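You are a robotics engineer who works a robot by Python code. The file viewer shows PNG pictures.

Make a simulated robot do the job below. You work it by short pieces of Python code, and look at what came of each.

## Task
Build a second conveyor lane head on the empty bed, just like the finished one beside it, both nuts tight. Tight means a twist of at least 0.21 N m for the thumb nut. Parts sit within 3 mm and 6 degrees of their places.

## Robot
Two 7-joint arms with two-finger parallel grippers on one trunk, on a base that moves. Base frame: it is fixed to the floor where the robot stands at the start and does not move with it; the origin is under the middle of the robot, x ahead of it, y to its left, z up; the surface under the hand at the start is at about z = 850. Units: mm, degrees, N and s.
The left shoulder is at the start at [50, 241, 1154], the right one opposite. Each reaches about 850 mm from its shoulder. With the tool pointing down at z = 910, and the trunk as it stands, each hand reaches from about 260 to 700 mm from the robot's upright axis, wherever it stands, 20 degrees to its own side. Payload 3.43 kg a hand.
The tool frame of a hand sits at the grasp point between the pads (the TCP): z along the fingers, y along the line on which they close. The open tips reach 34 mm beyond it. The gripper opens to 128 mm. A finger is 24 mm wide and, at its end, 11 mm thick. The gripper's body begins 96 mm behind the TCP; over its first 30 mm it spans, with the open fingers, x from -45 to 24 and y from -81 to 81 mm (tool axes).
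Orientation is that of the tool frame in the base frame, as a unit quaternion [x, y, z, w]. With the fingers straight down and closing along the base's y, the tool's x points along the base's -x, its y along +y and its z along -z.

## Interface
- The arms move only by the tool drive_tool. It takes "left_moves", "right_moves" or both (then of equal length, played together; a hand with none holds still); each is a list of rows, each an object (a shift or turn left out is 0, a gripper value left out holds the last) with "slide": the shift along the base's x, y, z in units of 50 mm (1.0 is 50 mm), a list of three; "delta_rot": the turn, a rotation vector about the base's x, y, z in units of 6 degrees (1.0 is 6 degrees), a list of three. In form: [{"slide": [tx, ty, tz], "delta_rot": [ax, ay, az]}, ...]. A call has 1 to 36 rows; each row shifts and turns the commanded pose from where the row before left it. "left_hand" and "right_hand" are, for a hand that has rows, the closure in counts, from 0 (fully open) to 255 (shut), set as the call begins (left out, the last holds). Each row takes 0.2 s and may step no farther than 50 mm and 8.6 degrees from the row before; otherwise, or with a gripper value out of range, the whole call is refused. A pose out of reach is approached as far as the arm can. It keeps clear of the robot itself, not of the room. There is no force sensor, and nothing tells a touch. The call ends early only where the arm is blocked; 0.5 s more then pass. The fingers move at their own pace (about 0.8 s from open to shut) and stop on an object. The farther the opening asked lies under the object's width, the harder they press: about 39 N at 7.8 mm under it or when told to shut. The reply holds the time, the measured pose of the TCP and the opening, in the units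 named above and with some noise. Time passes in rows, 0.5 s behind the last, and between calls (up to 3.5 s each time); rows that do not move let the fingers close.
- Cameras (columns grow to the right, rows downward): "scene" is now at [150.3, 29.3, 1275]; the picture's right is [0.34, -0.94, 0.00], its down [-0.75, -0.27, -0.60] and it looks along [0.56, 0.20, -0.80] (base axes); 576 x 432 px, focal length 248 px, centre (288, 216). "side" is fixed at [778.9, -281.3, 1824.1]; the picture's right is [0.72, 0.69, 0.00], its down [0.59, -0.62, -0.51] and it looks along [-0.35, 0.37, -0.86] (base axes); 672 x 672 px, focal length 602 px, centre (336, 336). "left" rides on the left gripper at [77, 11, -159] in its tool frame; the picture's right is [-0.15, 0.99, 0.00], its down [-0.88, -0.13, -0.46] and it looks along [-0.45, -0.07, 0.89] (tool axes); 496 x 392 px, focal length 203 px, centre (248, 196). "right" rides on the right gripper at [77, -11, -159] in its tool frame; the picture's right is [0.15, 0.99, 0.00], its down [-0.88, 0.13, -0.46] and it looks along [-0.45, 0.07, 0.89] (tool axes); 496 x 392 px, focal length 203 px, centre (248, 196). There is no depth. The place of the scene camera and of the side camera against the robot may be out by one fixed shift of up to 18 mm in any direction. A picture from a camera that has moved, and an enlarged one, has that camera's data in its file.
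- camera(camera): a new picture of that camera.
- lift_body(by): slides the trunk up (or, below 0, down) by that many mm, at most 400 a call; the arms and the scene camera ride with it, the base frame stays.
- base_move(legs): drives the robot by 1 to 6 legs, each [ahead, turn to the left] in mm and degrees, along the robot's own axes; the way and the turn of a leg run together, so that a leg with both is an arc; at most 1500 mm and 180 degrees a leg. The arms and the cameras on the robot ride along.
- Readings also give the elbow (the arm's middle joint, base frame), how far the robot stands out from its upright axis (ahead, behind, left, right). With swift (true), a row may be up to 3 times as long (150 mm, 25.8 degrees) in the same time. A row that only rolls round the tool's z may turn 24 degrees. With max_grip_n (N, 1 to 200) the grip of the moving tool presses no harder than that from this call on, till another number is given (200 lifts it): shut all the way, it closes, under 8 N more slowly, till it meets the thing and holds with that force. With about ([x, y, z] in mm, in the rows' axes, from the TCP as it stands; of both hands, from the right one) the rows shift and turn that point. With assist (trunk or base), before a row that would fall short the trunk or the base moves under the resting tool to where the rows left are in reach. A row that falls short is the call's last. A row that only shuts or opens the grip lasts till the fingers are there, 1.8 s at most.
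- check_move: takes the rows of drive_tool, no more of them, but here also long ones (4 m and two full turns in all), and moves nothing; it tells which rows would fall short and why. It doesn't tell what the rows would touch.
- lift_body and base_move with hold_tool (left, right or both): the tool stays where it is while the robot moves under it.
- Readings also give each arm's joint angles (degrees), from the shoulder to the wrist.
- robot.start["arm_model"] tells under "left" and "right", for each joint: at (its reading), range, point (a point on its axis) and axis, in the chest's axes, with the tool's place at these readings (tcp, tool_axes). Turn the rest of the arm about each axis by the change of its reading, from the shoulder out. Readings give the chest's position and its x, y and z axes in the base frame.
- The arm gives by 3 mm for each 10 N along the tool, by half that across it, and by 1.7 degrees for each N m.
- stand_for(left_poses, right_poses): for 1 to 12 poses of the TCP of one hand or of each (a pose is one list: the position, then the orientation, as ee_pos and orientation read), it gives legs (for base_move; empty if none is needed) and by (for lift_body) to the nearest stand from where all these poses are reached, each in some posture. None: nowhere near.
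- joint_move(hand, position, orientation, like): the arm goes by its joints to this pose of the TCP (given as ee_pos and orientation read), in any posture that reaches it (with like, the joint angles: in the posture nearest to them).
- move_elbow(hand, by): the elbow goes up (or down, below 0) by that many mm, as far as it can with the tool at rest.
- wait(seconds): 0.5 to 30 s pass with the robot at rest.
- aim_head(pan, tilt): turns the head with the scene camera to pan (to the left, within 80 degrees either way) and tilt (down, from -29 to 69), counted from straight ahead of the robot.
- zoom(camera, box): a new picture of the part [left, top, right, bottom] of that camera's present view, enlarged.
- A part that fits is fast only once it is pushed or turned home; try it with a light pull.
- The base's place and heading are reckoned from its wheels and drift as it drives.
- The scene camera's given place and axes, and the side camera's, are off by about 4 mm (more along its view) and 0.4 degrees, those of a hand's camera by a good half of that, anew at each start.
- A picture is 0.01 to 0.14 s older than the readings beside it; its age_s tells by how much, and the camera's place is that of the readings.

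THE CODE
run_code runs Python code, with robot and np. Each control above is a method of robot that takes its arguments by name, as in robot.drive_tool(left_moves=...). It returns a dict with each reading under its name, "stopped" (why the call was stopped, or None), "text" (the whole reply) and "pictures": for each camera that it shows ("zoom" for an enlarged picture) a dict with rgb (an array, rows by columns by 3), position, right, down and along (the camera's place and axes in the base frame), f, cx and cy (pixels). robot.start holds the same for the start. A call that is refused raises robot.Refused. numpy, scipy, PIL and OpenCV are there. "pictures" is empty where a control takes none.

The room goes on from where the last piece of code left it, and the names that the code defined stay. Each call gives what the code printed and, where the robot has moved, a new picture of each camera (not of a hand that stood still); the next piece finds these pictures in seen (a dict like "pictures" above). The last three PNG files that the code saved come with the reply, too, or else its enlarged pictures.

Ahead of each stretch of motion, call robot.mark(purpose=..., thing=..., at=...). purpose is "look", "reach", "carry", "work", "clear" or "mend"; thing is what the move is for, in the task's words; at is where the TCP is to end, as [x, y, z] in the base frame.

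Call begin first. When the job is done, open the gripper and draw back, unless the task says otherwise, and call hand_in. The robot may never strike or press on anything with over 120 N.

Request:
begin()

```text
The code runs in /workdir/runs/start0.
time_s: 0.0
left_ee_pos: [347.0, 272.7, 1179.0]
left_orientation: [0.0, 1.0, 0.0, 0.0]
left_opening: 128.2
left_joint angles: [-7.8, 137.8, 34.5, 106.9, -38.8, 92.3, -143.3]
left_elbow: [98.4, 441.5, 1388.0]
right_ee_pos: [436.6, -48.9, 1139.3]
right_orientation: [0.0, 1.0, 0.0, 0.0]
right_opening: 128.2
right_joint angles: [113.9, 16.7, -81.6, 82.3, -68.4, 107.2, -109.3]
right_elbow: [326.0, -312.2, 1278.1]
trunk travel left (down, up): [-325.0, 76.0]
robot x, y, heading: [-2.6, 2.0, -0.1]
stands out: [482.0, 280.0, 516.0, 375.0]
chest position: [0.1, 0.1, 1154.4]
chest axes: [[1.0, 0.0, 0.0], [0.0, 1.0, 0.0], [0.0, 0.0, 1.0]]
head pan, tilt: [20.0, 53.2]
at 0 s; pictures: scene, right, left, side
```

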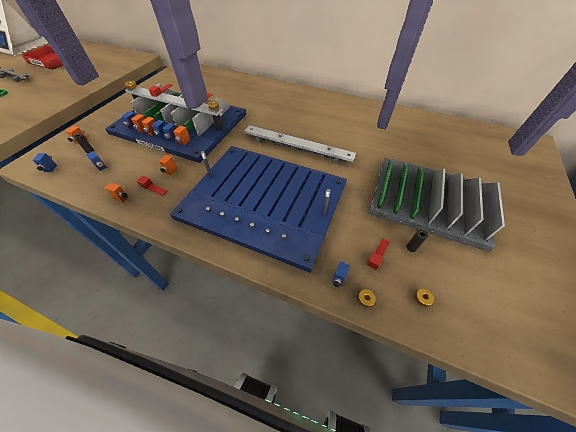

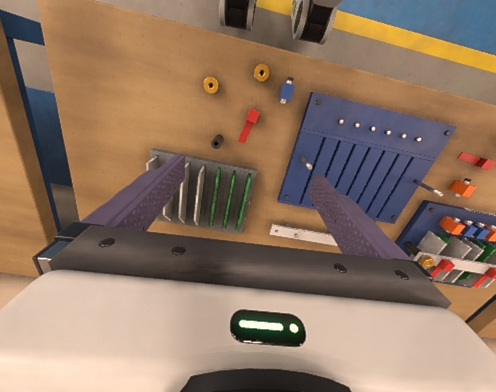

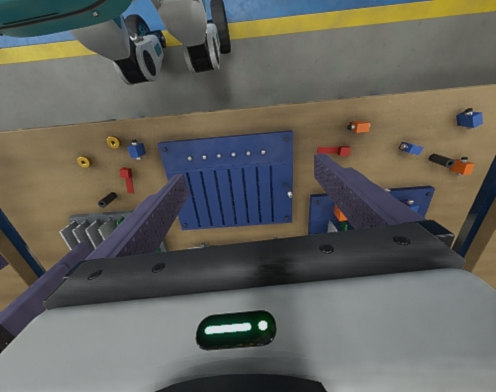

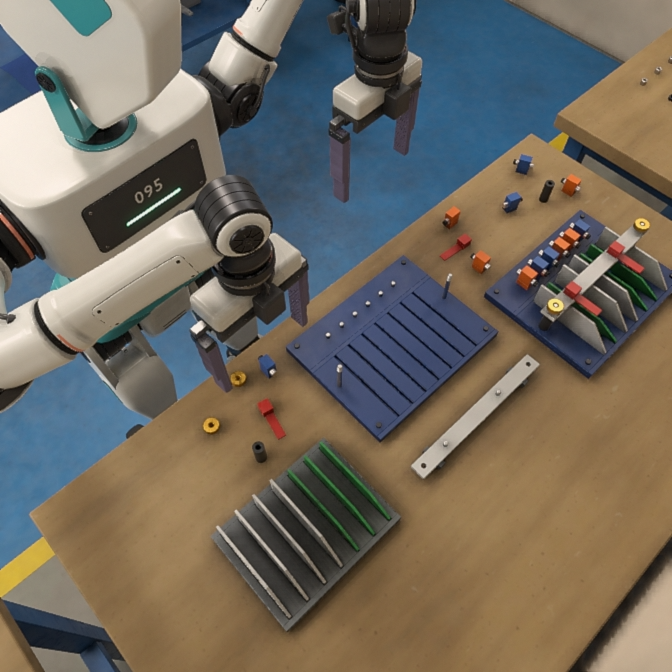

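```python
from PIL import Image
import cv2, json
print(robot.start.keys())
print(robot.start['text'])
print(robot.start['arm_model'])
def save(p,name,s=1):
    im=Image.fromarray(p['rgb'] if isinstance(p,dict) else p)
    if s!=1: im=im.resize((int(im.width*s),int(im.height*s)),Image.LANCZOS)
    im.save(name)
Z={}
def zoom(cam,box,name,s=1):
    r=robot.zoom(camera=cam,box=box)
    p=r['pictures']['zoom']; Z[name]=p
    save(p,name+'.png',s)
    print(name,p['rgb'].shape,{k:np.round(v,3).tolist() for k,v in p.items() if k!='rgb'})
    return p
zoom('side',[480,195,672,387],'s_model')
zoom('scene',[95,65,255,185],'c_model')
zoom('side',[280,250,504,474],'s_bed')
```

```text
dict_keys(['stopped', 'text', 'time_s', 'left_ee_pos', 'left_orientation', 'left_opening', 'left_joint angles', 'left_elbow', 'right_ee_pos', 'right_orientation', 'right_opening', 'right_joint angles', 'right_elbow', 'trunk travel left (down, up)', 'robot x, y, heading', 'stands out', 'chest position', 'chest axes', 'head pan, tilt', 'pictures', 'arm_model'])
time_s: 0.0
left_ee_pos: [347.0, 272.7, 1179.0]
left_orientation: [0.0, 1.0, 0.0, 0.0]
left_opening: 128.2
left_joint angles: [-7.8, 137.8, 34.5, 106.9, -38.8, 92.3, -143.3]
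left_elbow: [98.4, 441.5, 1388.0]
right_ee_pos: [436.6, -48.9, 1139.3]
right_orientation: [0.0, 1.0, 0.0, 0.0]
right_opening: 128.2
right_joint angles: [113.9, 16.7, -81.6, 82.3, -68.4, 107.2, -109.3]
right_elbow: [326.0, -312.2, 1278.1]
trunk travel left (down, up): [-325.0, 76.0]
robot x, y, heading: [-2.6, 2.0, -0.1]
stands out: [482.0, 280.0, 516.0, 375.0]
chest position: [0.1, 0.1, 1154.4]
chest axes: [[1.0, 0.0, 0.0], [0.0, 1.0, 0.0], [0.0, 0.0, 1.0]]
head pan, tilt: [20.0, 53.2]
{'left': {'at': [-7.84, 137.75, 34.51, 106.93, -38.8, 92.28, -143.31], 'range': [[-66.0, 170.0], [-23.0, 147.0], [-147.0, 147.0], [2.0, 144.0], [-164.0, 164.0], [-115.0, 115.0], [-172.0, 172.0]], 'point': [[50.0, 176.8, 0.0], [50.0, 241.2, 0.0], [59.4, 303.7, 68.2], [98.7, 441.2, 232.6], [182.6, 394.3, 252.0], [346.0, 272.5, 260.2], [346.0, 272.5, 205.2]], 'axis': [[0.0, -1.0, 0.0], [0.9907, 0.0, -0.1364], [-0.101, -0.6723, -0.7333], [0.4857, 0.61, -0.6261], [-0.8013, 0.597, -0.0399], [0.5975, 0.8019, -0.0001], [0.0, 0.0001, 1.0]], 'slides': [False, False, False, False, False, False, False], 'tcp': [346.0, 272.5, 24.2], 'tool_axes': [[-1.0, -0.0001, 0.0], [-0.0001, 1.0, -0.0001], [0.0, -0.0001, -1.0]]}, 'right': {'at': [113.92, 16.67, -81.64, 82.28, -68.41, 107.25, -109.35], 'range': [[-66.0, 170.0], [-23.0, 147.0], [-147.0, 147.0], [2.0, 144.0], [-164.0, 164.0], [-115.0, 115.0], [-172.0, 172.0]], 'point': [[50.0, -176.7, 0.0], [50.0, -241.1, 0.0], [131.4, -267.8, 36.1], [325.5, -311.1, 125.4], [372.7, -232.9, 161.0], [437.2, -49.2, 221.8], [437.2, -49.1, 166.8]], 'axis': [[0.0, -1.0, 0.0], [0.4054, 0.0, -0.9141], [0.8757, -0.2869, 0.3884], [-0.4393, -0.1393, 0.8875], [0.3163, 0.9007, 0.2979], [-0.9435, 0.3315, -0.0004], [0.0009, 0.0013, -1.0]], 'slides': [False, False, False, False, False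, False, False], 'tcp': [437.4, -48.9, -14.2], 'tool_axes': [[-1.0, 0.0002, -0.0009], [0.0002, 1.0, 0.0013], [0.0009, 0.0013, -1.0]]}}
s_model (672, 672, 3) {'position': [778.9, -281.3, 1824.1], 'right': [0.725, 0.689, 0.0], 'down': [0.592, -0.623, -0.511], 'along': [-0.352, 0.37, -0.86], 'f': 2105.1, 'cx': -504.0, 'cy': 493.5, 'age_s': 0.053}
c_model (432, 576, 3) {'position': [150.3, 29.3, 1275.0], 'right': [0.342, -0.94, 0.0], 'down': [-0.752, -0.274, -0.599], 'along': [0.563, 0.205, -0.801], 'f': 891.7, 'cx': 694.8, 'cy': 543.6, 'age_s': 0.04}
s_bed (672, 672, 3) {'position': [778.9, -281.3, 1824.1], 'right': [0.725, 0.689, 0.0], 'down': [0.592, -0.623, -0.511], 'along': [-0.352, 0.37, -0.86], 'f': 1804.4, 'cx': 168.0, 'cy': 258.0, 'age_s': 0.053}
at 0 s; pictures: s_model.png, c_model.png, s_bed.png
```

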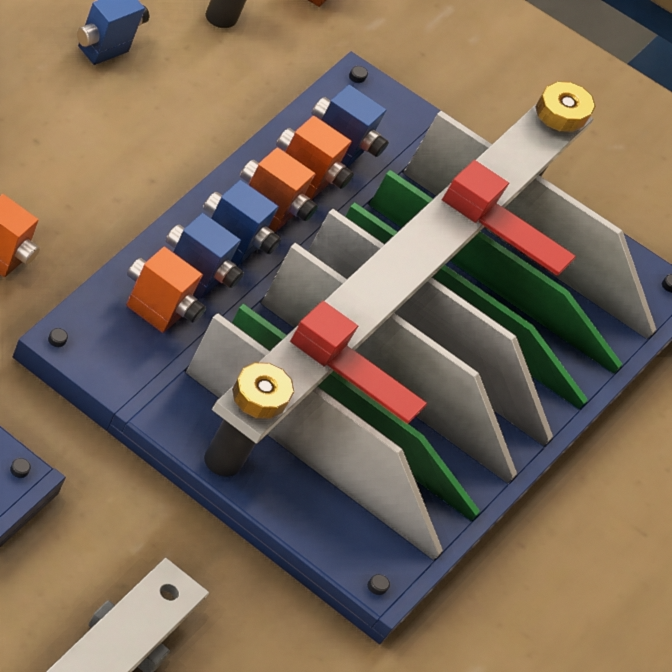

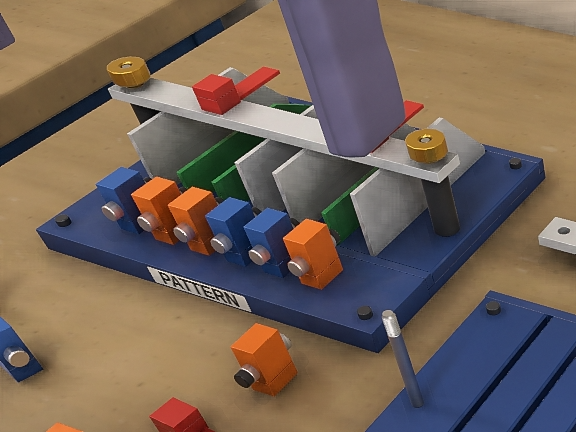

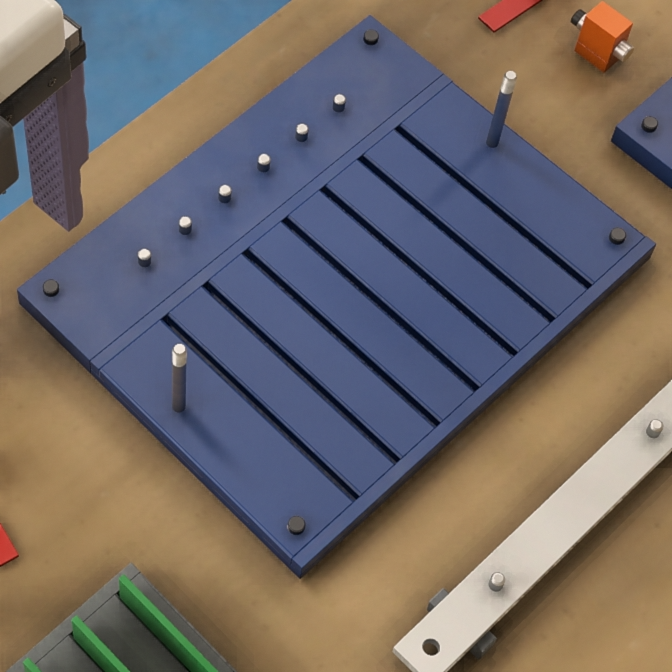

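```python
zoom('side',[430,140,600,310],'s_left')
zoom('side',[190,335,320,465],'s_right')
zoom('side',[205,430,410,635],'s_rack')
```

```text
s_left (672, 672, 3) {'position': [778.9, -281.3, 1824.1], 'right': [0.725, 0.689, 0.0], 'down': [0.592, -0.623, -0.511], 'along': [-0.352, 0.37, -0.86], 'f': 2377.5, 'cx': -371.6, 'cy': 774.8, 'age_s': 0.053}
s_right (672, 672, 3) {'position': [778.9, -281.3, 1824.1], 'right': [0.725, 0.689, 0.0], 'down': [0.592, -0.623, -0.511], 'along': [-0.352, 0.37, -0.86], 'f': 3109.0, 'cx': 754.7, 'cy': 5.2, 'age_s': 0.053}
s_rack (672, 672, 3) {'position': [778.9, -281.3, 1824.1], 'right': [0.725, 0.689, 0.0], 'down': [0.592, -0.623, -0.511], 'along': [-0.352, 0.37, -0.86], 'f': 1971.6, 'cx': 429.4, 'cy': -308.1, 'age_s': 0.053}
at 0 s; pictures: s_left.png, s_right.png, s_rack.png
```

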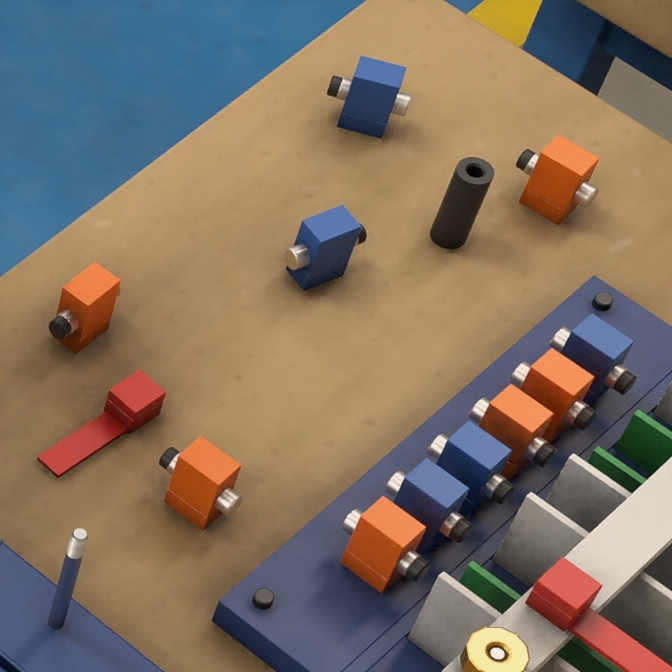

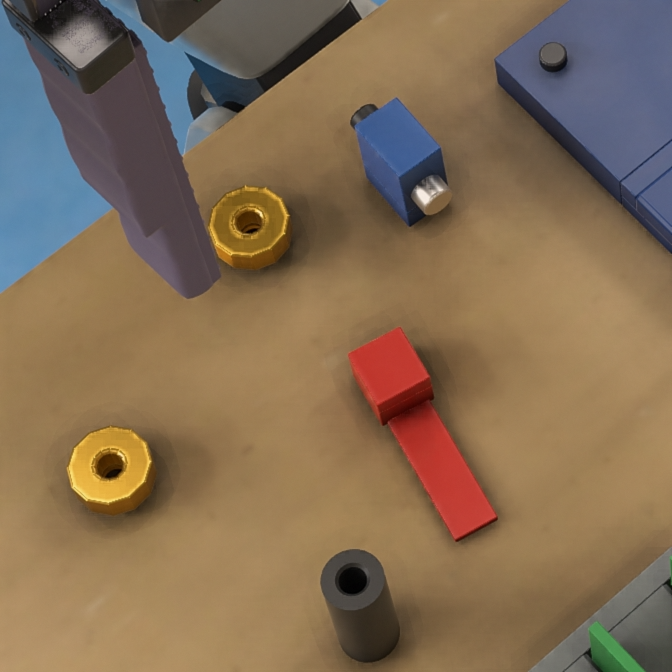

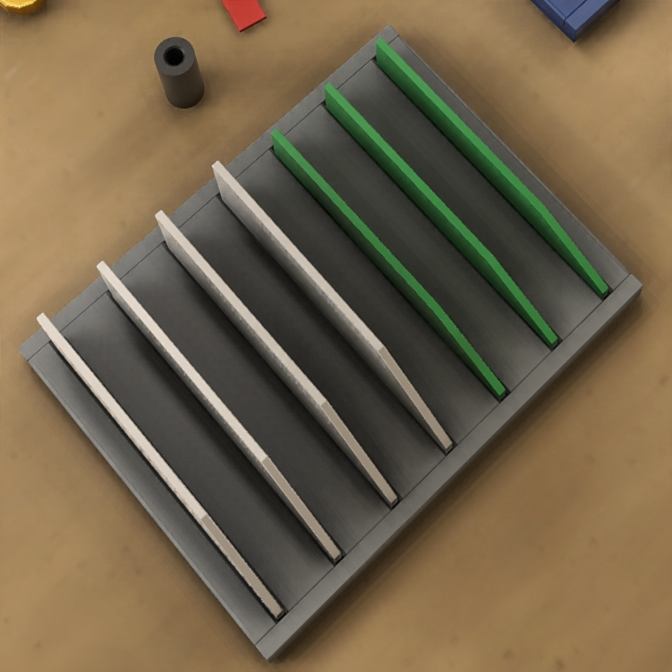

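```python
zoom('scene',[25,110,185,230],'c_left')
zoom('scene',[320,215,450,313],'c_right')
zoom('scene',[360,145,515,261],'c_rack')
```

```text
c_left (432, 576, 3) {'position': [150.3, 29.3, 1275.0], 'right': [0.342, -0.94, 0.0], 'down': [-0.752, -0.274, -0.599], 'along': [0.563, 0.205, -0.801], 'f': 891.7, 'cx': 946.8, 'cy': 381.6, 'age_s': 0.04}
c_right (432, 576, 3) {'position': [150.3, 29.3, 1275.0], 'right': [0.342, -0.94, 0.0], 'down': [-0.752, -0.274, -0.599], 'along': [0.563, 0.205, -0.801], 'f': 1091.9, 'cx': -139.6, 'cy': 4.4, 'age_s': 0.04}
c_rack (432, 576, 3) {'position': [150.3, 29.3, 1275.0], 'right': [0.342, -0.94, 0.0], 'down': [-0.752, -0.274, -0.599], 'along': [0.563, 0.205, -0.801], 'f': 920.5, 'cx': -267.6, 'cy': 264.3, 'age_s': 0.04}
at 0 s; pictures: c_left.png, c_right.png, c_rack.png
```

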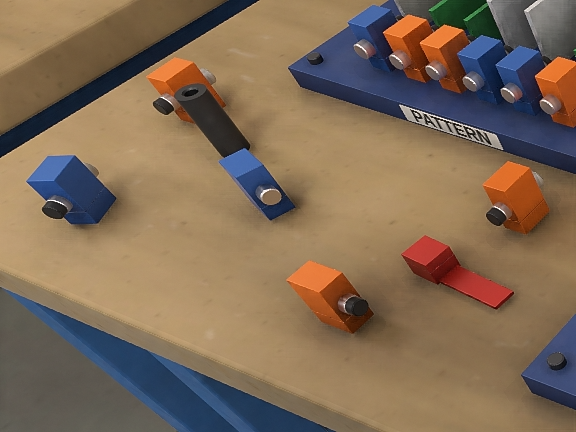

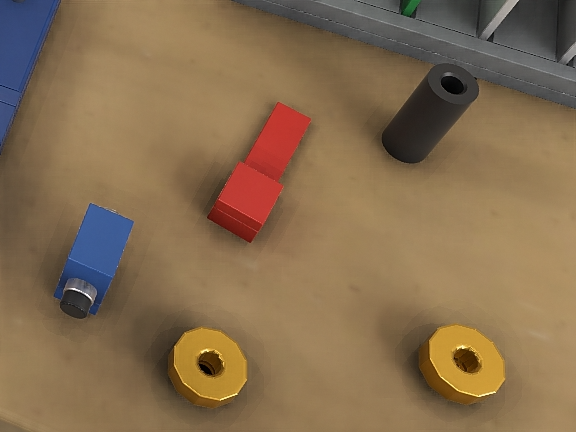

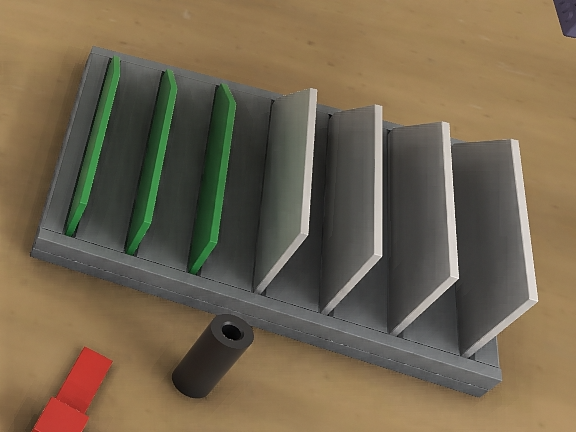

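```python
zoom('scene',[235,100,365,198],'c_bar')
zoom('scene',[165,135,355,277],'c_bed')
zoom('side',[405,345,545,485],'s_bar')
```

```text
c_bar (432, 576, 3) {'position': [150.3, 29.3, 1275.0], 'right': [0.342, -0.94, 0.0], 'down': [-0.752, -0.274, -0.599], 'along': [0.563, 0.205, -0.801], 'f': 1091.9, 'cx': 235.1, 'cy': 511.3, 'age_s': 0.04}
c_bed (432, 576, 3) {'position': [150.3, 29.3, 1275.0], 'right': [0.342, -0.94, 0.0], 'down': [-0.752, -0.274, -0.599], 'along': [0.563, 0.205, -0.801], 'f': 750.9, 'cx': 372.9, 'cy': 246.3, 'age_s': 0.04}
s_bar (672, 672, 3) {'position': [778.9, -281.3, 1824.1], 'right': [0.725, 0.689, 0.0], 'down': [0.592, -0.623, -0.511], 'along': [-0.352, 0.37, -0.86], 'f': 2887.0, 'cx': -331.2, 'cy': -43.2, 'age_s': 0.053}
at 0 s; pictures: c_bar.png, c_bed.png, s_bar.png
```

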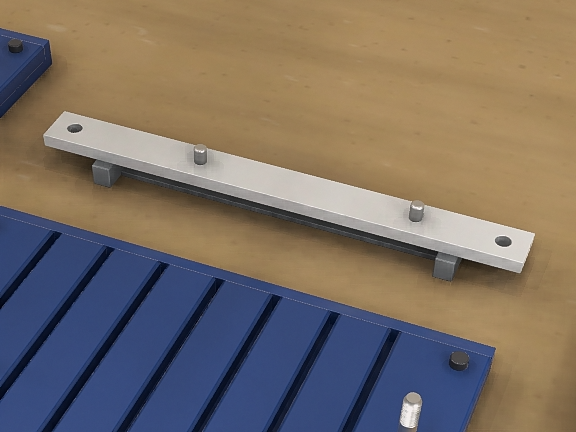

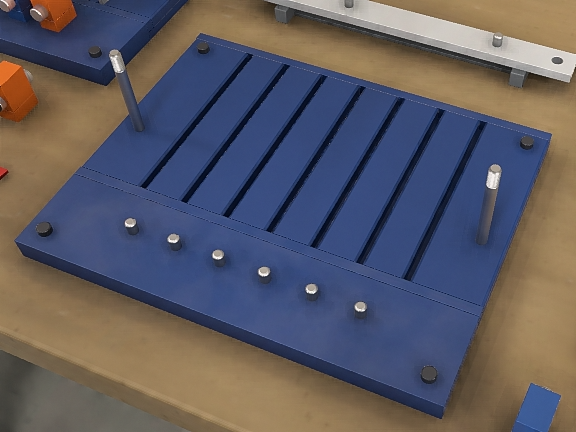

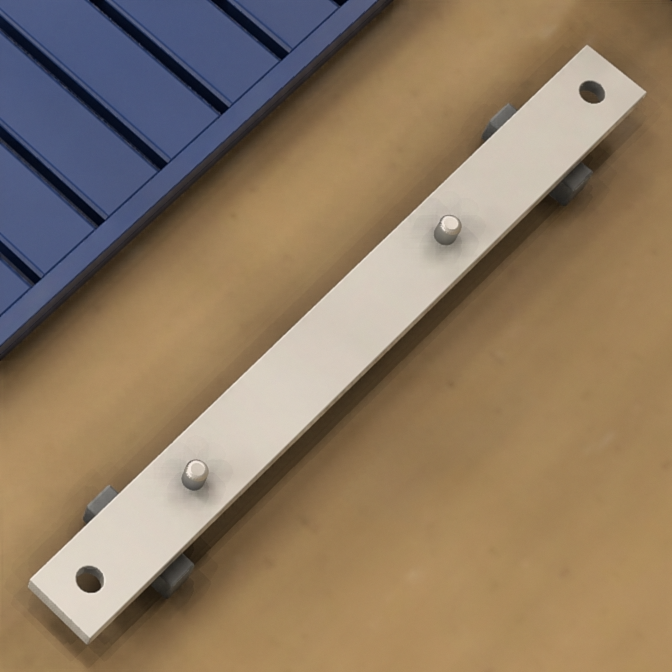

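```python
for k,p in robot.start['pictures'].items():
    print(k,{a:np.array(v).tolist() for a,v in p.items() if a!='rgb'})
zoom('right',[270,85,460,235],'r_bed',2)
zoom('left',[150,115,310,241],'l_bed',2)
zoom('right',[376,170,496,300],'r_model',2)
```

```text
scene {'position': [150.3, 29.3, 1275.0], 'right': [0.3419, -0.9397, 0.0], 'down': [-0.7525, -0.2738, -0.5989], 'along': [0.5628, 0.2048, -0.8008], 'f': 247.7, 'cx': 288.0, 'cy': 216.0, 'age_s': 0.04}
right {'position': [359.5, -62.0, 1298.6], 'right': [-0.1472, 0.9892, 0.001], 'down': [0.88, 0.1305, 0.4567], 'along': [0.4517, 0.0682, -0.8896], 'f': 203.1, 'cx': 248.0, 'cy': 196.0, 'age_s': 0.043}
left {'position': [269.6, 283.6, 1337.5], 'right': [0.1479, 0.989, -0.0001], 'down': [0.88, -0.1316, 0.4563], 'along': [0.4512, -0.0676, -0.8898], 'f': 203.1, 'cx': 248.0, 'cy': 196.0, 'age_s': 0.025}
side {'position': [778.9, -281.3, 1824.1], 'right': [0.725, 0.6887, 0.0], 'down': [0.5921, -0.6233, -0.5109], 'along': [-0.3519, 0.3704, -0.8597], 'f': 601.5, 'cx': 336.0, 'cy': 336.0, 'age_s': 0.053}
r_bed (392, 496, 3) {'position': [359.5, -62.0, 1298.6], 'right': [-0.147, 0.989, 0.001], 'down': [0.88, 0.13, 0.457], 'along': [0.452, 0.068, -0.89], 'f': 530.3, 'cx': -57.4, 'cy': 290.0, 'age_s': 0.043}
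l_bed (392, 496, 3) {'position': [269.6, 283.6, 1337.5], 'right': [0.148, 0.989, -0.0], 'down': [0.88, -0.132, 0.456], 'along': [0.451, -0.068, -0.89], 'f': 629.7, 'cx': 303.8, 'cy': 251.8, 'age_s': 0.025}
r_model (392, 496, 3) {'position': [359.5, -62.0, 1298.6], 'right': [-0.147, 0.989, 0.001], 'down': [0.88, 0.13, 0.457], 'along': [0.452, 0.068, -0.89], 'f': 612.5, 'cx': -251.8, 'cy': 78.4, 'age_s': 0.043}
at 0 s; pictures: r_bed.png, l_bed.png, r_model.png
```

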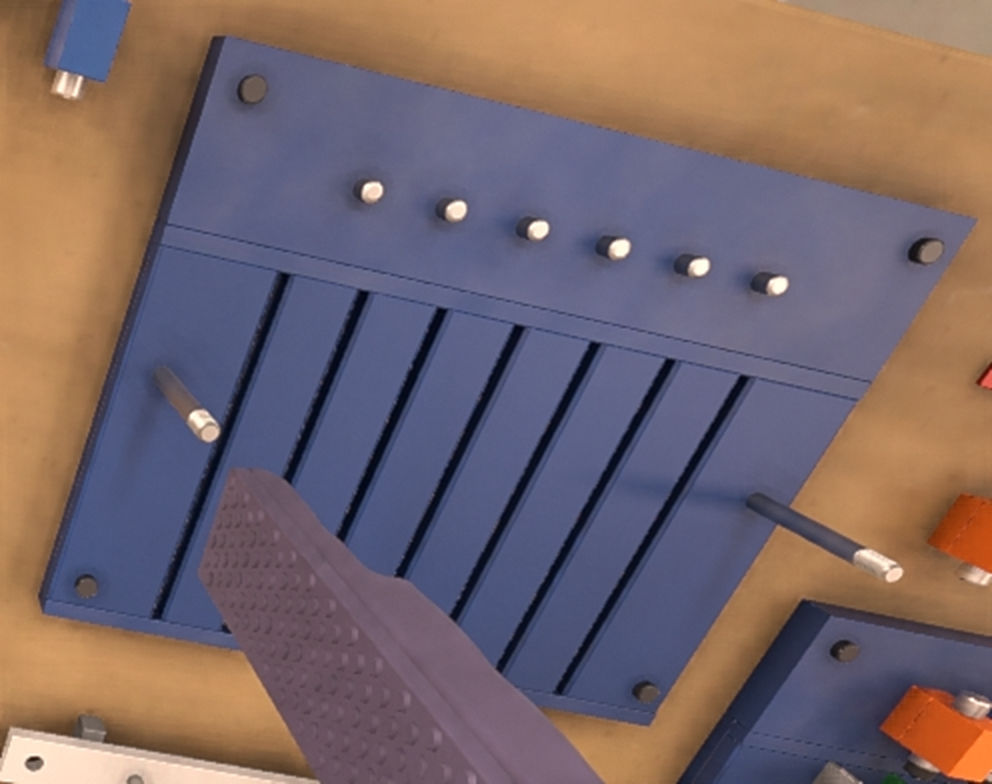

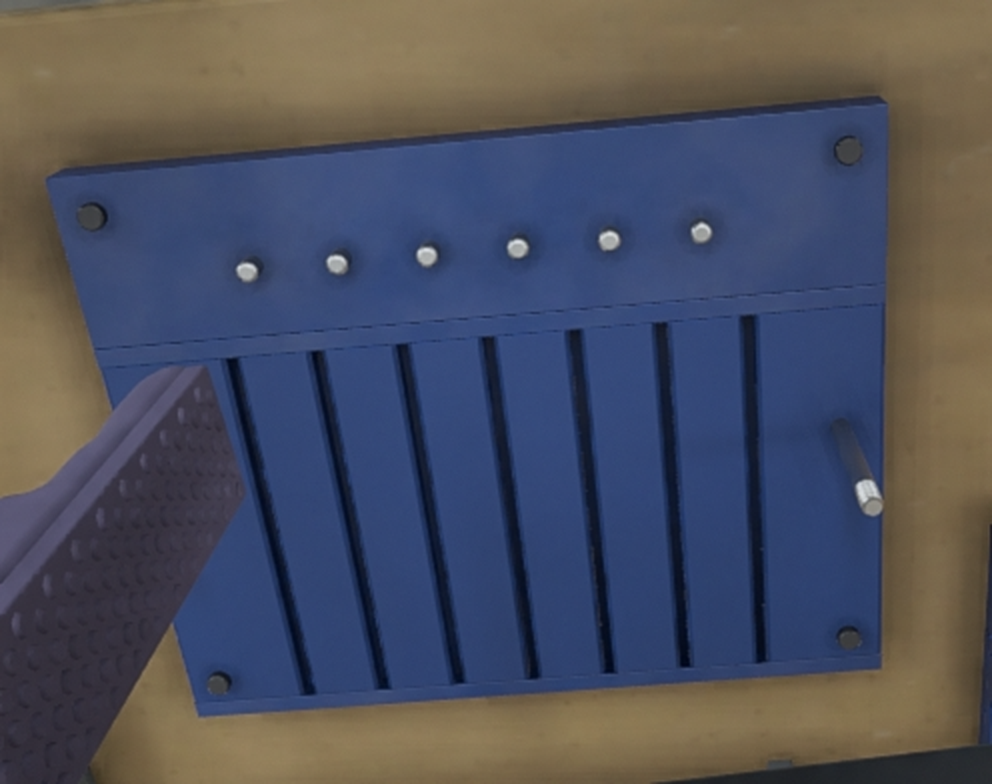

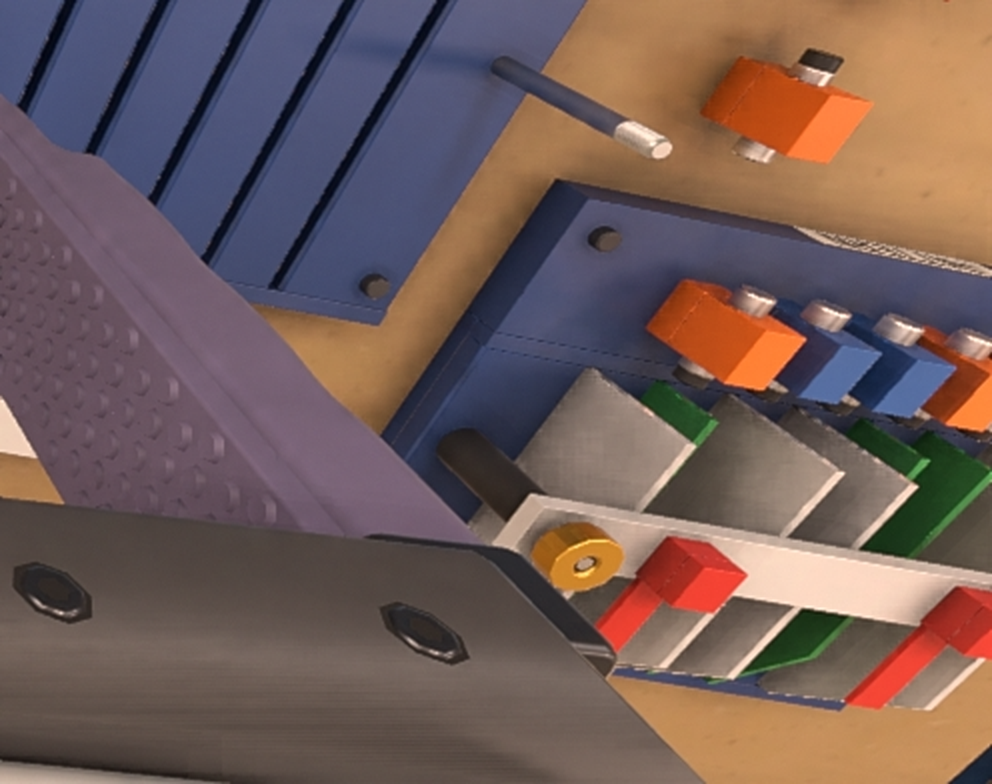

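```python
from scipy.optimize import least_squares
from scipy.spatial.transform import Rotation as Rot
np.set_printoptions(precision=2,suppress=True,linewidth=160)
def camR(p):
    M=np.array([p['right'],p['down'],p['along']],float).T
    u,_,vt=np.linalg.svd(M); return u@vt
def proj0(p,X,dR=np.eye(3),dt=np.zeros(3)):
    R=dR@camR(p); q=(np.atleast_2d(X)-(np.array(p['position'])+dt))@R
    return np.c_[p['cx']+p['f']*q[:,0]/q[:,2],p['cy']+p['f']*q[:,1]/q[:,2]]
OBS=[]
def add(pic,cam,d,s=1):
    for k,v in d.items(): OBS.append((pic,cam,k,(np.array(v,float)+0.5)/s))
add('s_bed','side',dict(bNR=(51,287),bNL=(371,36),bFR=(296,524),bFL=(618,235),p1=(144,255),p2=(185,222),p3=(225,190),p4=(264,160),p5=(302,130),p6=(340,100),sR=(180,349),sL=(511,76)))
add('c_bed','scene',dict(bNL=(43,228),bNR=(429,373),bFR=(527,142),bFL=(203,46),p6=(130,222),p5=(173,238),p4=(218,254),p3=(264,271),p2=(312,288),p1=(361,306),sL=(114,53),sR=(496,169)))
add('r_bed','right',dict(bNR=(254,88),bNL=(930,251),bFR=(87,586),bFL=(648,691),p1=(372,191),p2=(456,210),p3=(539,229),p4=(619,248),p5=(699,266),p6=(777,285),sR=(209,431),sL=(893,573)),2)
add('l_bed','left',dict(bNR=(90,217),bNL=(848,151),bFR=(218,684),bFL=(849,638),p1=(246,271),p2=(337,264),p3=(427,256),p4=(518,248),p5=(610,240),p6=(701,232),sL=(872,506)),2)
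def ray(p,uv,dR=np.eye(3),dt=np.zeros(3)):
    d=dR@camR(p)@np.array([(uv[0]-p['cx'])/p['f'],(uv[1]-p['cy'])/p['f'],1.]); return np.array(p['position'])+dt,d/np.linalg.norm(d)
def tri(rays):
    A=np.zeros((3,3));b=np.zeros(3)
    for o,d in rays:
        P=np.eye(3)-np.outer(d,d);A+=P;b+=P@o
    X=np.linalg.solve(A,b)
    return X,[np.linalg.norm(np.cross(X-o,d)) for o,d in rays]
names=sorted(set(o[2] for o in OBS))
for n in names:
    out=[]
    for cs in (('side','scene'),('left','right')):
        rs=[ray(Z[o[0]],o[3]) for o in OBS if o[2]==n and o[1] in cs]
        if len(rs)>1:
            X,e=tri(rs); out.append((X,np.array(e)))
    print(n,*out)
zoom('scene',[370,60,430,140],'c_f1',1)
zoom('scene',[495,110,555,170],'c_f2',1)
zoom('side',[180,250,330,400],'s_f',1)
```

```text
bFL (array([579.79, 334.31, 872.51]), array([1.79, 1.79])) (array([584.87, 343.06, 871.29]), array([2.43, 2.43]))
bFR (array([562.65,  54.52, 872.2 ]), array([2.47, 2.47])) (array([567.7 ,  62.43, 872.34]), array([1.8, 1.8]))
bNL (array([369.7 , 345.73, 873.79]), array([1.26, 1.26])) (array([375.23, 355.93, 870.02]), array([1.67, 1.67]))
bNR (array([353.91,  66.08, 875.03]), array([2.12, 2.12])) (array([357.83,  75.03, 871.2 ]), array([1.25, 1.25]))
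p1 (array([380.97, 119.01, 880.04]), array([2., 2.])) (array([385.34, 128.4 , 875.79]), array([1.2, 1.2]))
p2 (array([382.89, 152.93, 880.39]), array([1.63, 1.63])) (array([387.53, 162.77, 875.43]), array([1.53, 1.53]))
p3 (array([384.67, 187.1 , 880.11]), array([1.44, 1.44])) (array([389.46, 196.9 , 875.66]), array([1.54, 1.54]))
p4 (array([386.96, 220.96, 879.66]), array([1.6, 1.6])) (array([391.66, 231.06, 874.95]), array([1.55, 1.55]))
p5 (array([388.83, 255.06, 879.19]), array([1.71, 1.71])) (array([393.66, 265.45, 874.62]), array([1.72, 1.72]))
p6 (array([391.03, 289.2 , 879.19]), array([1.46, 1.46])) (array([395.83, 299.39, 874.68]), array([1.56, 1.56]))
sL (array([479.64, 336.9 , 940.62]), array([1.25, 1.25])) (array([484.92, 346.01, 938.8 ]), array([1.76, 1.76]))
sR (array([463.33,  62.87, 941.55]), array([1.71, 1.71]))
c_f1 (432, 576, 3) {'position': [150.3, 29.3, 1275.0], 'right': [0.342, -0.94, 0.0], 'down': [-0.752, -0.274, -0.599], 'along': [0.563, 0.205, -0.801], 'f': 1337.6, 'cx': -316.8, 'cy': 842.4, 'age_s': 0.04}
c_f2 (432, 576, 3) {'position': [150.3, 29.3, 1275.0], 'right': [0.342, -0.94, 0.0], 'down': [-0.752, -0.274, -0.599], 'along': [0.563, 0.205, -0.801], 'f': 1783.5, 'cx': -1418.4, 'cy': 763.2, 'age_s': 0.04}
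s_f (672, 672, 3) {'position': [778.9, -281.3, 1824.1], 'right': [0.725, 0.689, 0.0], 'down': [0.592, -0.623, -0.511], 'along': [-0.352, 0.37, -0.86], 'f': 2694.5, 'cx': 698.9, 'cy': 385.3, 'age_s': 0.053}
at 0 s; pictures: c_f1.png, c_f2.png, s_f.png
```

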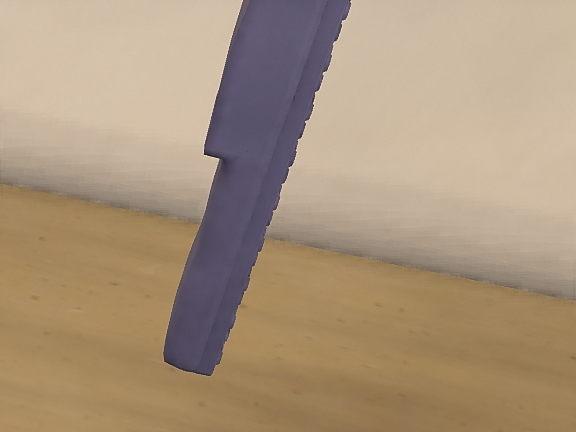

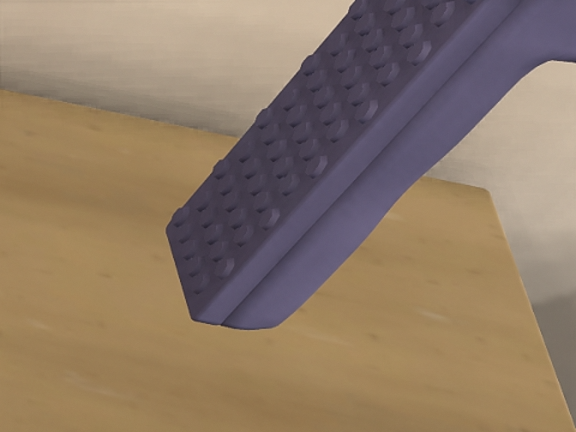

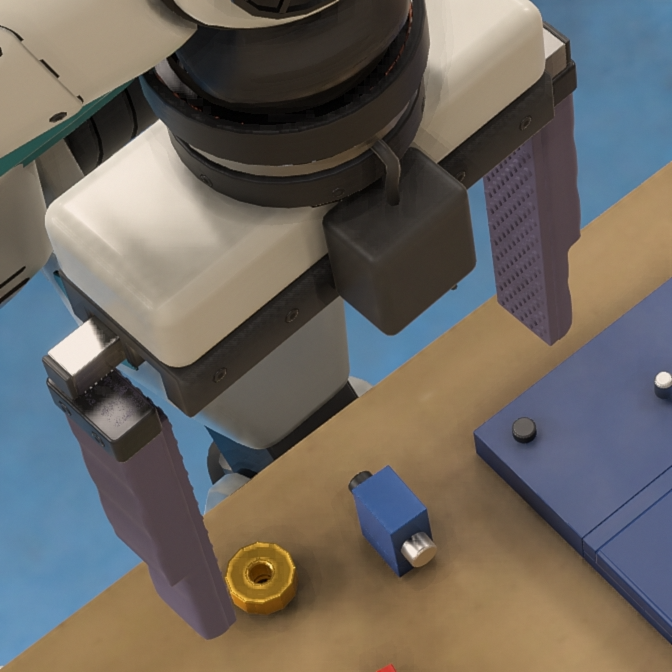

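```python
import time
SZ={'scene':(576,432),'side':(672,672),'left':(496,392),'right':(496,392)}
def mosaic(cam,box=None,k=6):
    W,H=SZ[cam]
    if box is None: box=[0,0,W,H]
    base=robot.camera(camera=cam); p0=base['pictures'][cam]
    tw,th=W//k,H//k
    x0,y0,x1,y1=[int(round(v)) for v in box]
    x0=max(0,x0);y0=max(0,y0);x1=min(W,x1);y1=min(H,y1)
    out=np.zeros(((y1-y0)*k,(x1-x0)*k,3),np.uint8)
    F=p0['f']*k; CX=(p0['cx']-x0)*k; CY=(p0['cy']-y0)*k
    poss=[]
    for ty in range(y0,y1,th-2):
        for tx in range(x0,x1,tw-2):
            a=min(tx,W-tw);b=min(ty,H-th)
            p=robot.zoom(camera=cam,box=[a,b,a+tw,b+th])['pictures']['zoom']
            poss.append(p['position'])
            s=F/p['f']
            M=np.array([[s,0,CX-s*p['cx']+0.5*s-0.5],[0,s,CY-s*p['cy']+0.5*s-0.5]])
            w=cv2.warpAffine(p['rgb'],M,(out.shape[1],out.shape[0]),flags=cv2.INTER_LINEAR,borderMode=cv2.BORDER_REPLICATE)
            m=cv2.warpAffine(np.ones(p['rgb'].shape[:2],np.uint8),M,(out.shape[1],out.shape[0]),flags=cv2.INTER_NEAREST)
            out[m>0]=w[m>0]
    q=dict(p0); q.update(rgb=out,f=F,cx=CX,cy=CY,cam=cam)
    q['poss']=np.array(poss); q['base']={k:v for k,v in base.items() if k!='pictures'}
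    return q
t=time.time()
M0={}
M0['scene']=mosaic('scene',[20,60,530,320])
print(time.time()-t, M0['scene']['poss'].std(0), M0['scene']['base'])
save(M0['scene'],'m_scene.png',0.5)
for i in range(3):
    r=robot.camera(camera='left'); print(r['pictures']['left']['position'],r['pictures']['left']['along'],r.get('left_ee_pos'))
```

```text
27.706769704818726 [0. 0. 0.] {'stopped': None, 'text': 'taken', 'taken': ''}
[ 269.6  283.6 1337.5] [ 0.45 -0.07 -0.89] None
[ 269.6  283.6 1337.5] [ 0.45 -0.07 -0.89] None
[ 269.6  283.6 1337.5] [ 0.45 -0.07 -0.89] None
at 0 s; pictures: m_scene.png
```

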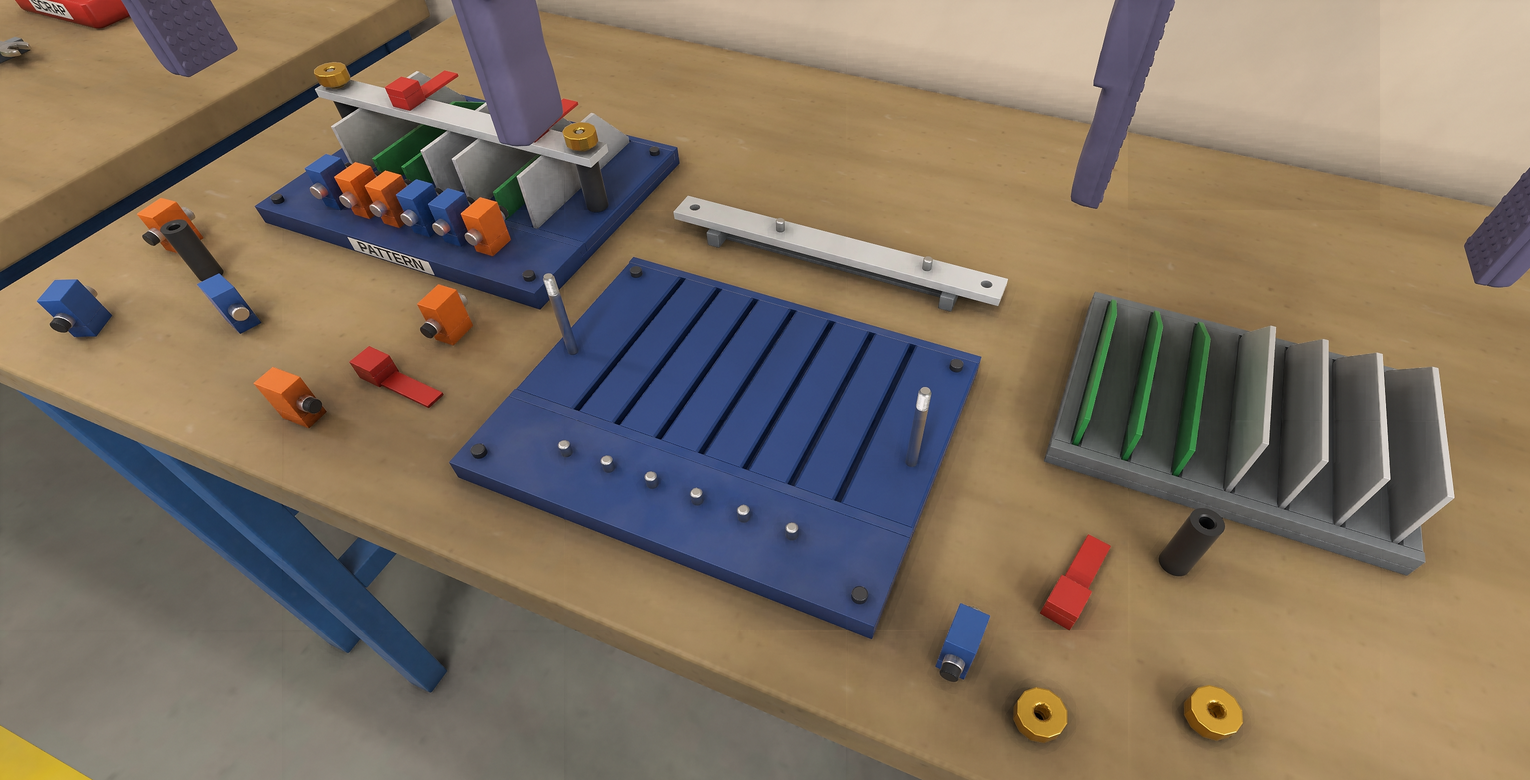

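```python
t=time.time()
M0['side']=mosaic('side',[180,100,672,640])
M0['left']=mosaic('left',[50,100,496,300])
M0['right']=mosaic('right',[70,50,496,310])
print(time.time()-t)
import pickle
pickle.dump(M0,open('M0.pkl','wb'))
save(M0['side'],'m_side.png',0.4);save(M0['left'],'m_left.png',0.6);save(M0['right'],'m_right.png',0.6)
```

```text
101.94270753860474
at 0 s; pictures: m_side.png, m_left.png, m_right.png
```

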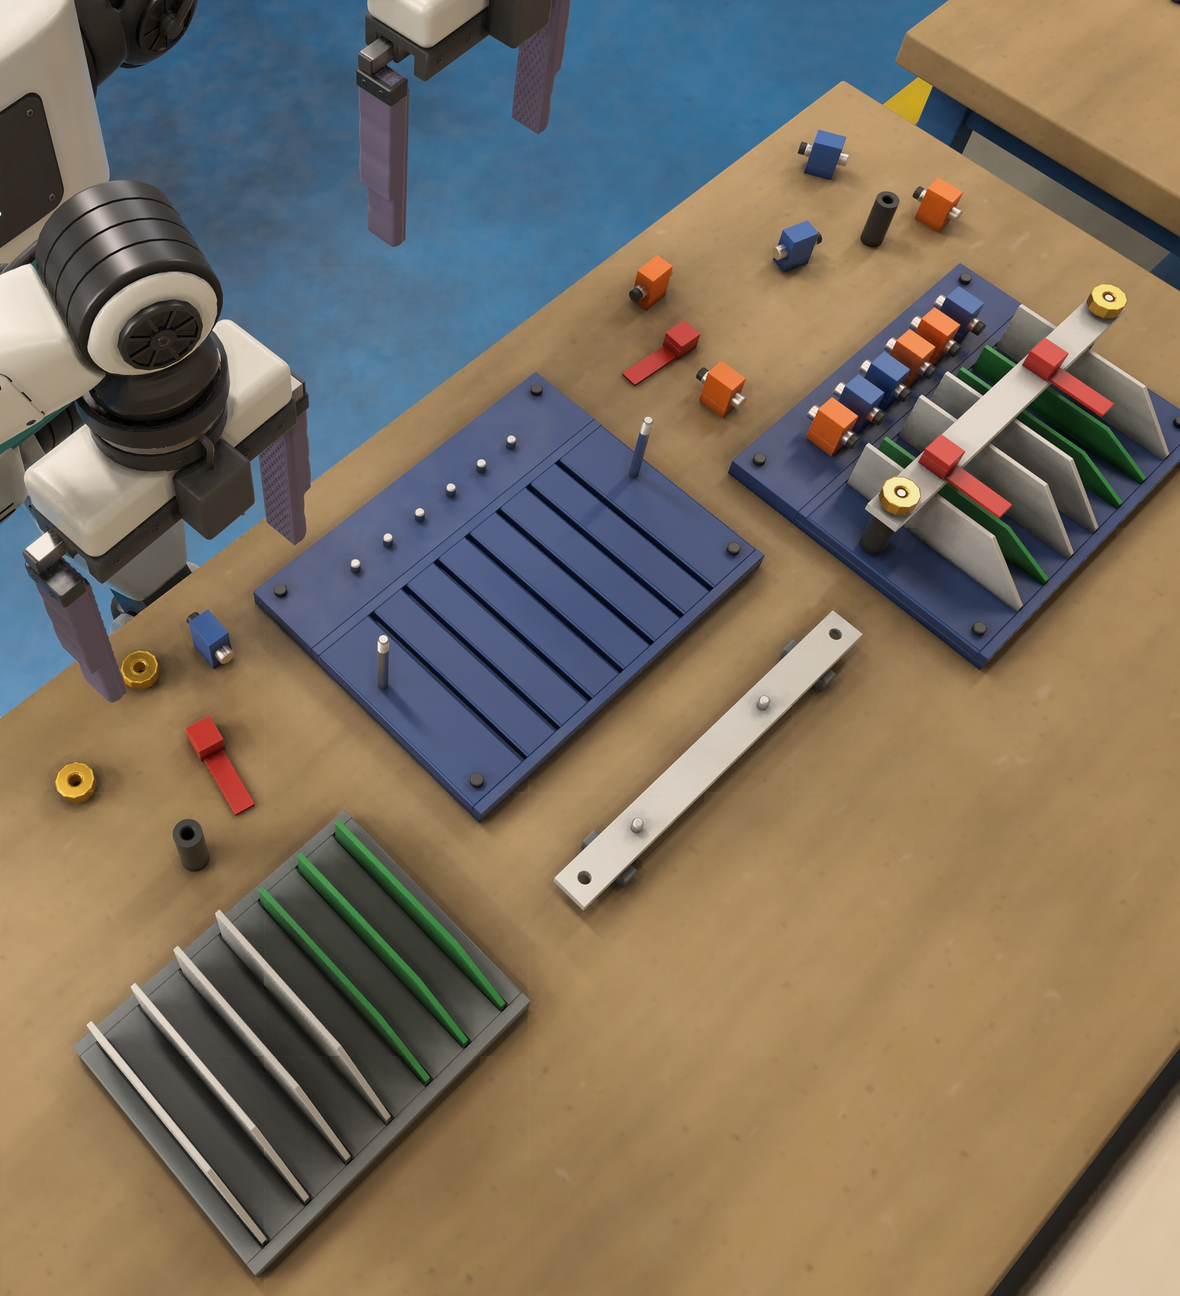

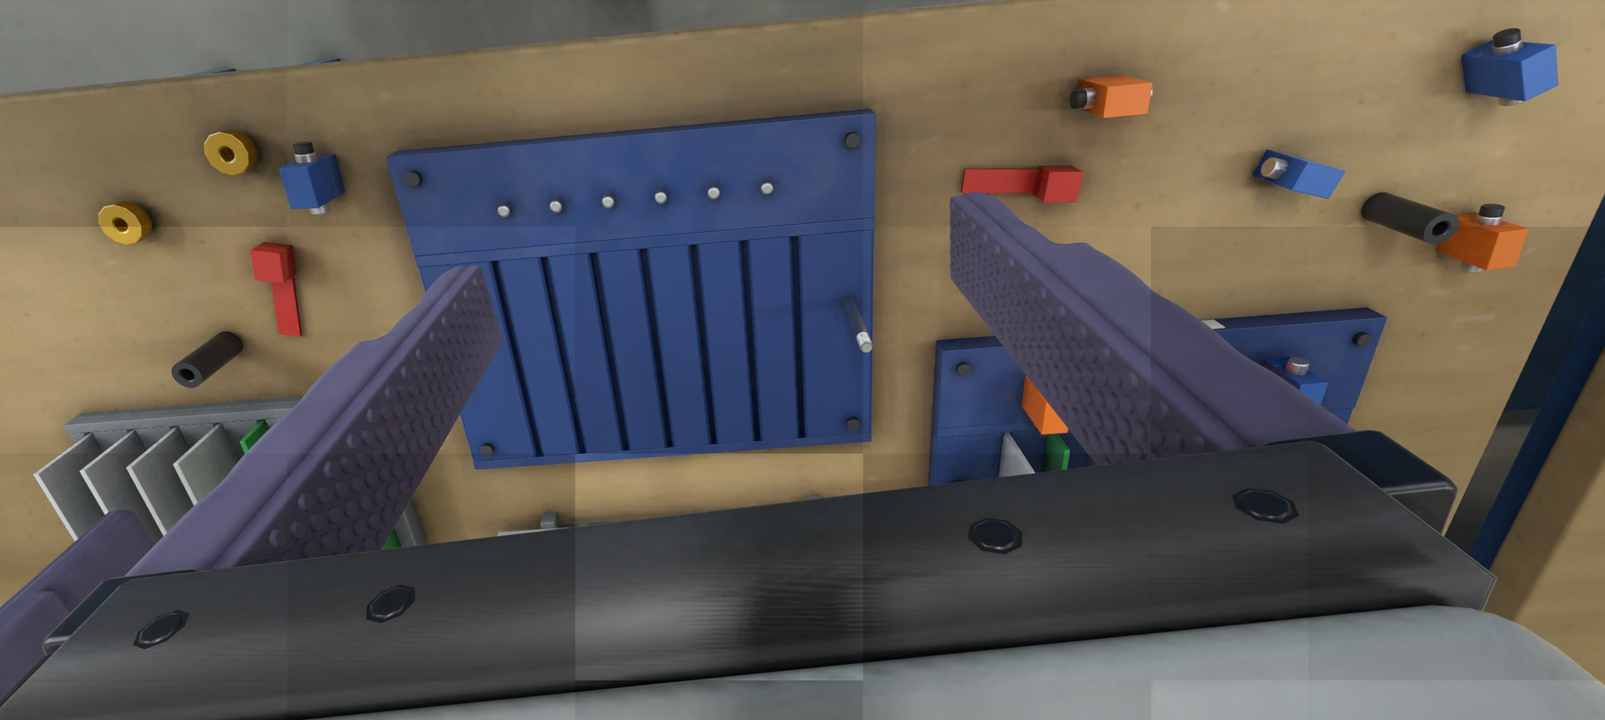

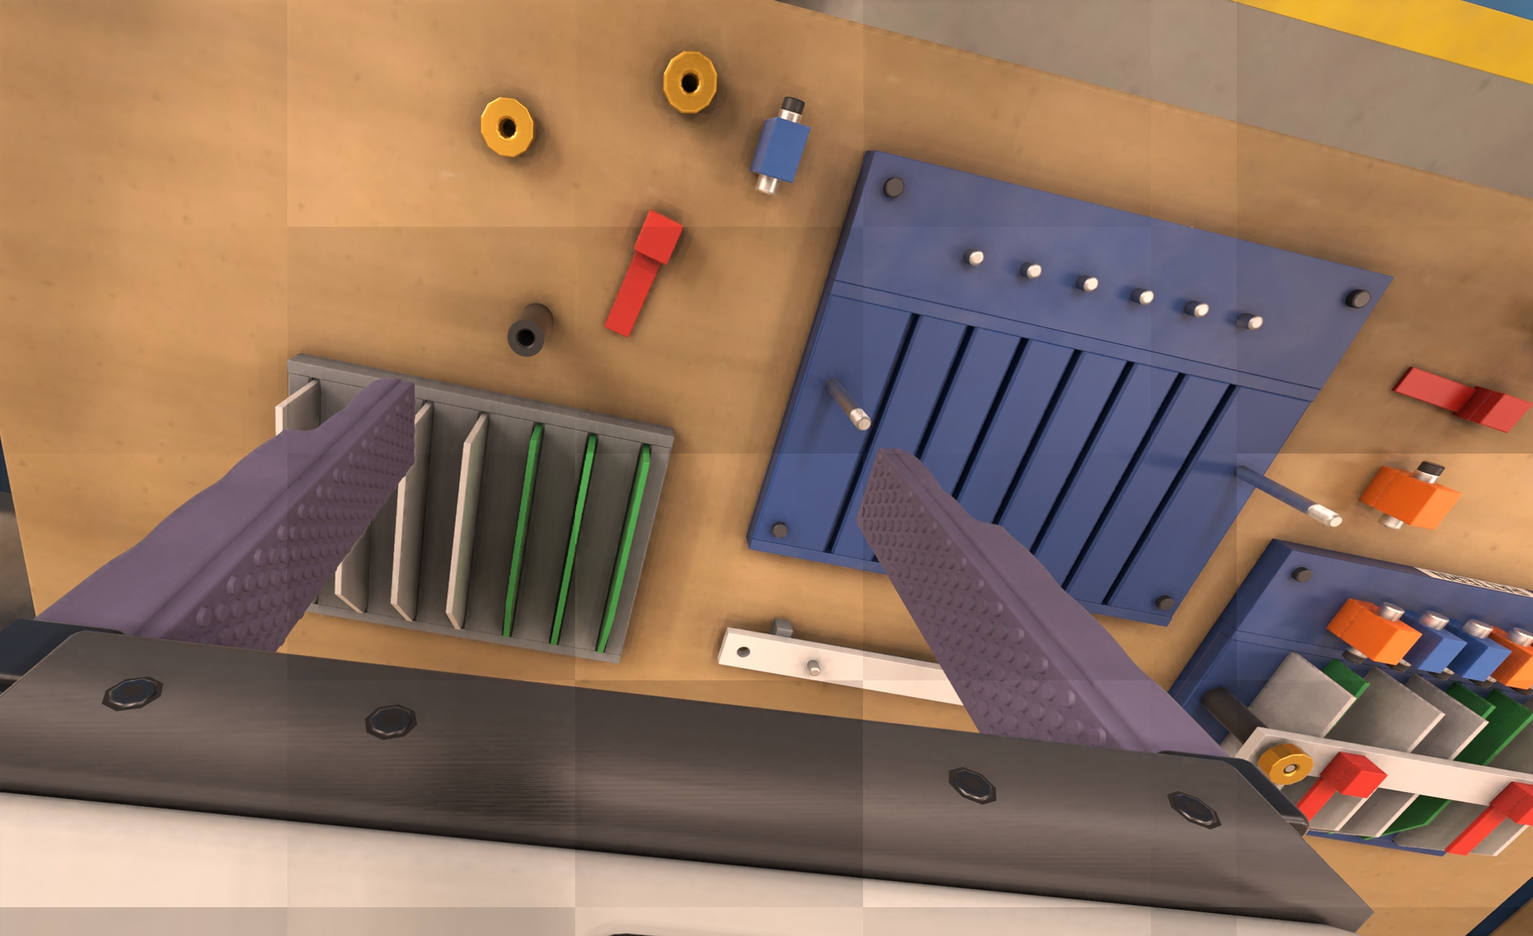

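```python
def crop(p,box,s=1):
    x0,y0,x1,y1=[int(v) for v in box]
    H,W=p['rgb'].shape[:2]
    im=Image.fromarray(p['rgb']).crop((x0,y0,x1,y1))
    if s!=1: im=im.resize((int(round(im.width*s)),int(round(im.height*s))),Image.BICUBIC)
    q=dict(p); q.update(rgb=np.array(im),f=p['f']*s,cx=(p['cx']-x0)*s,cy=(p['cy']-y0)*s); return q
def sheet(ps,name,cols=3,gamma=1.0):
    h=max(p['rgb'].shape[0] for p in ps); w=max(p['rgb'].shape[1] for p in ps)
    rows=(len(ps)+cols-1)//cols
    out=np.zeros((rows*h,cols*w,3),np.uint8); qs=[]
    for i,p in enumerate(ps):
        r,c=divmod(i,cols); a=p['rgb']; out[r*h:r*h+a.shape[0],c*w:c*w+a.shape[1]]=a
        q=dict(p); q.update(cx=p['cx']+c*w,cy=p['cy']+r*h); qs.append(q)
    if gamma!=1: out=(255*(out/255.)**gamma).astype(np.uint8)
    save(out,name+'.png'); return qs
def cc(p,c,h,s): return crop(p,[c[0]-h,c[1]-h,c[0]+h,c[1]+h],s)
F1=sheet([cc(M0['right'],(670,710),125,2),cc(M0['right'],(1480,810),125,2),cc(M0['left'],(800,520),125,2),cc(M0['left'],(1620,400),125,2)],'f1',2,0.7)
F2=sheet([cc(M0['scene'],(370,90),125,2),cc(M0['scene'],(1060,220),125,2),cc(M0['scene'],(2190,360),125,2),cc(M0['scene'],(2990,510),125,2)],'f2',2,0.7)
F3=sheet([cc(M0['side'],(1330,280),83,3),cc(M0['side'],(965,570),83,3),cc(M0['side'],(715,1310),83,3),cc(M0['side'],(270,1700),83,3)],'f3',2,0.7)
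```

```text
at 0 s; pictures: f1.png, f2.png, f3.png
```

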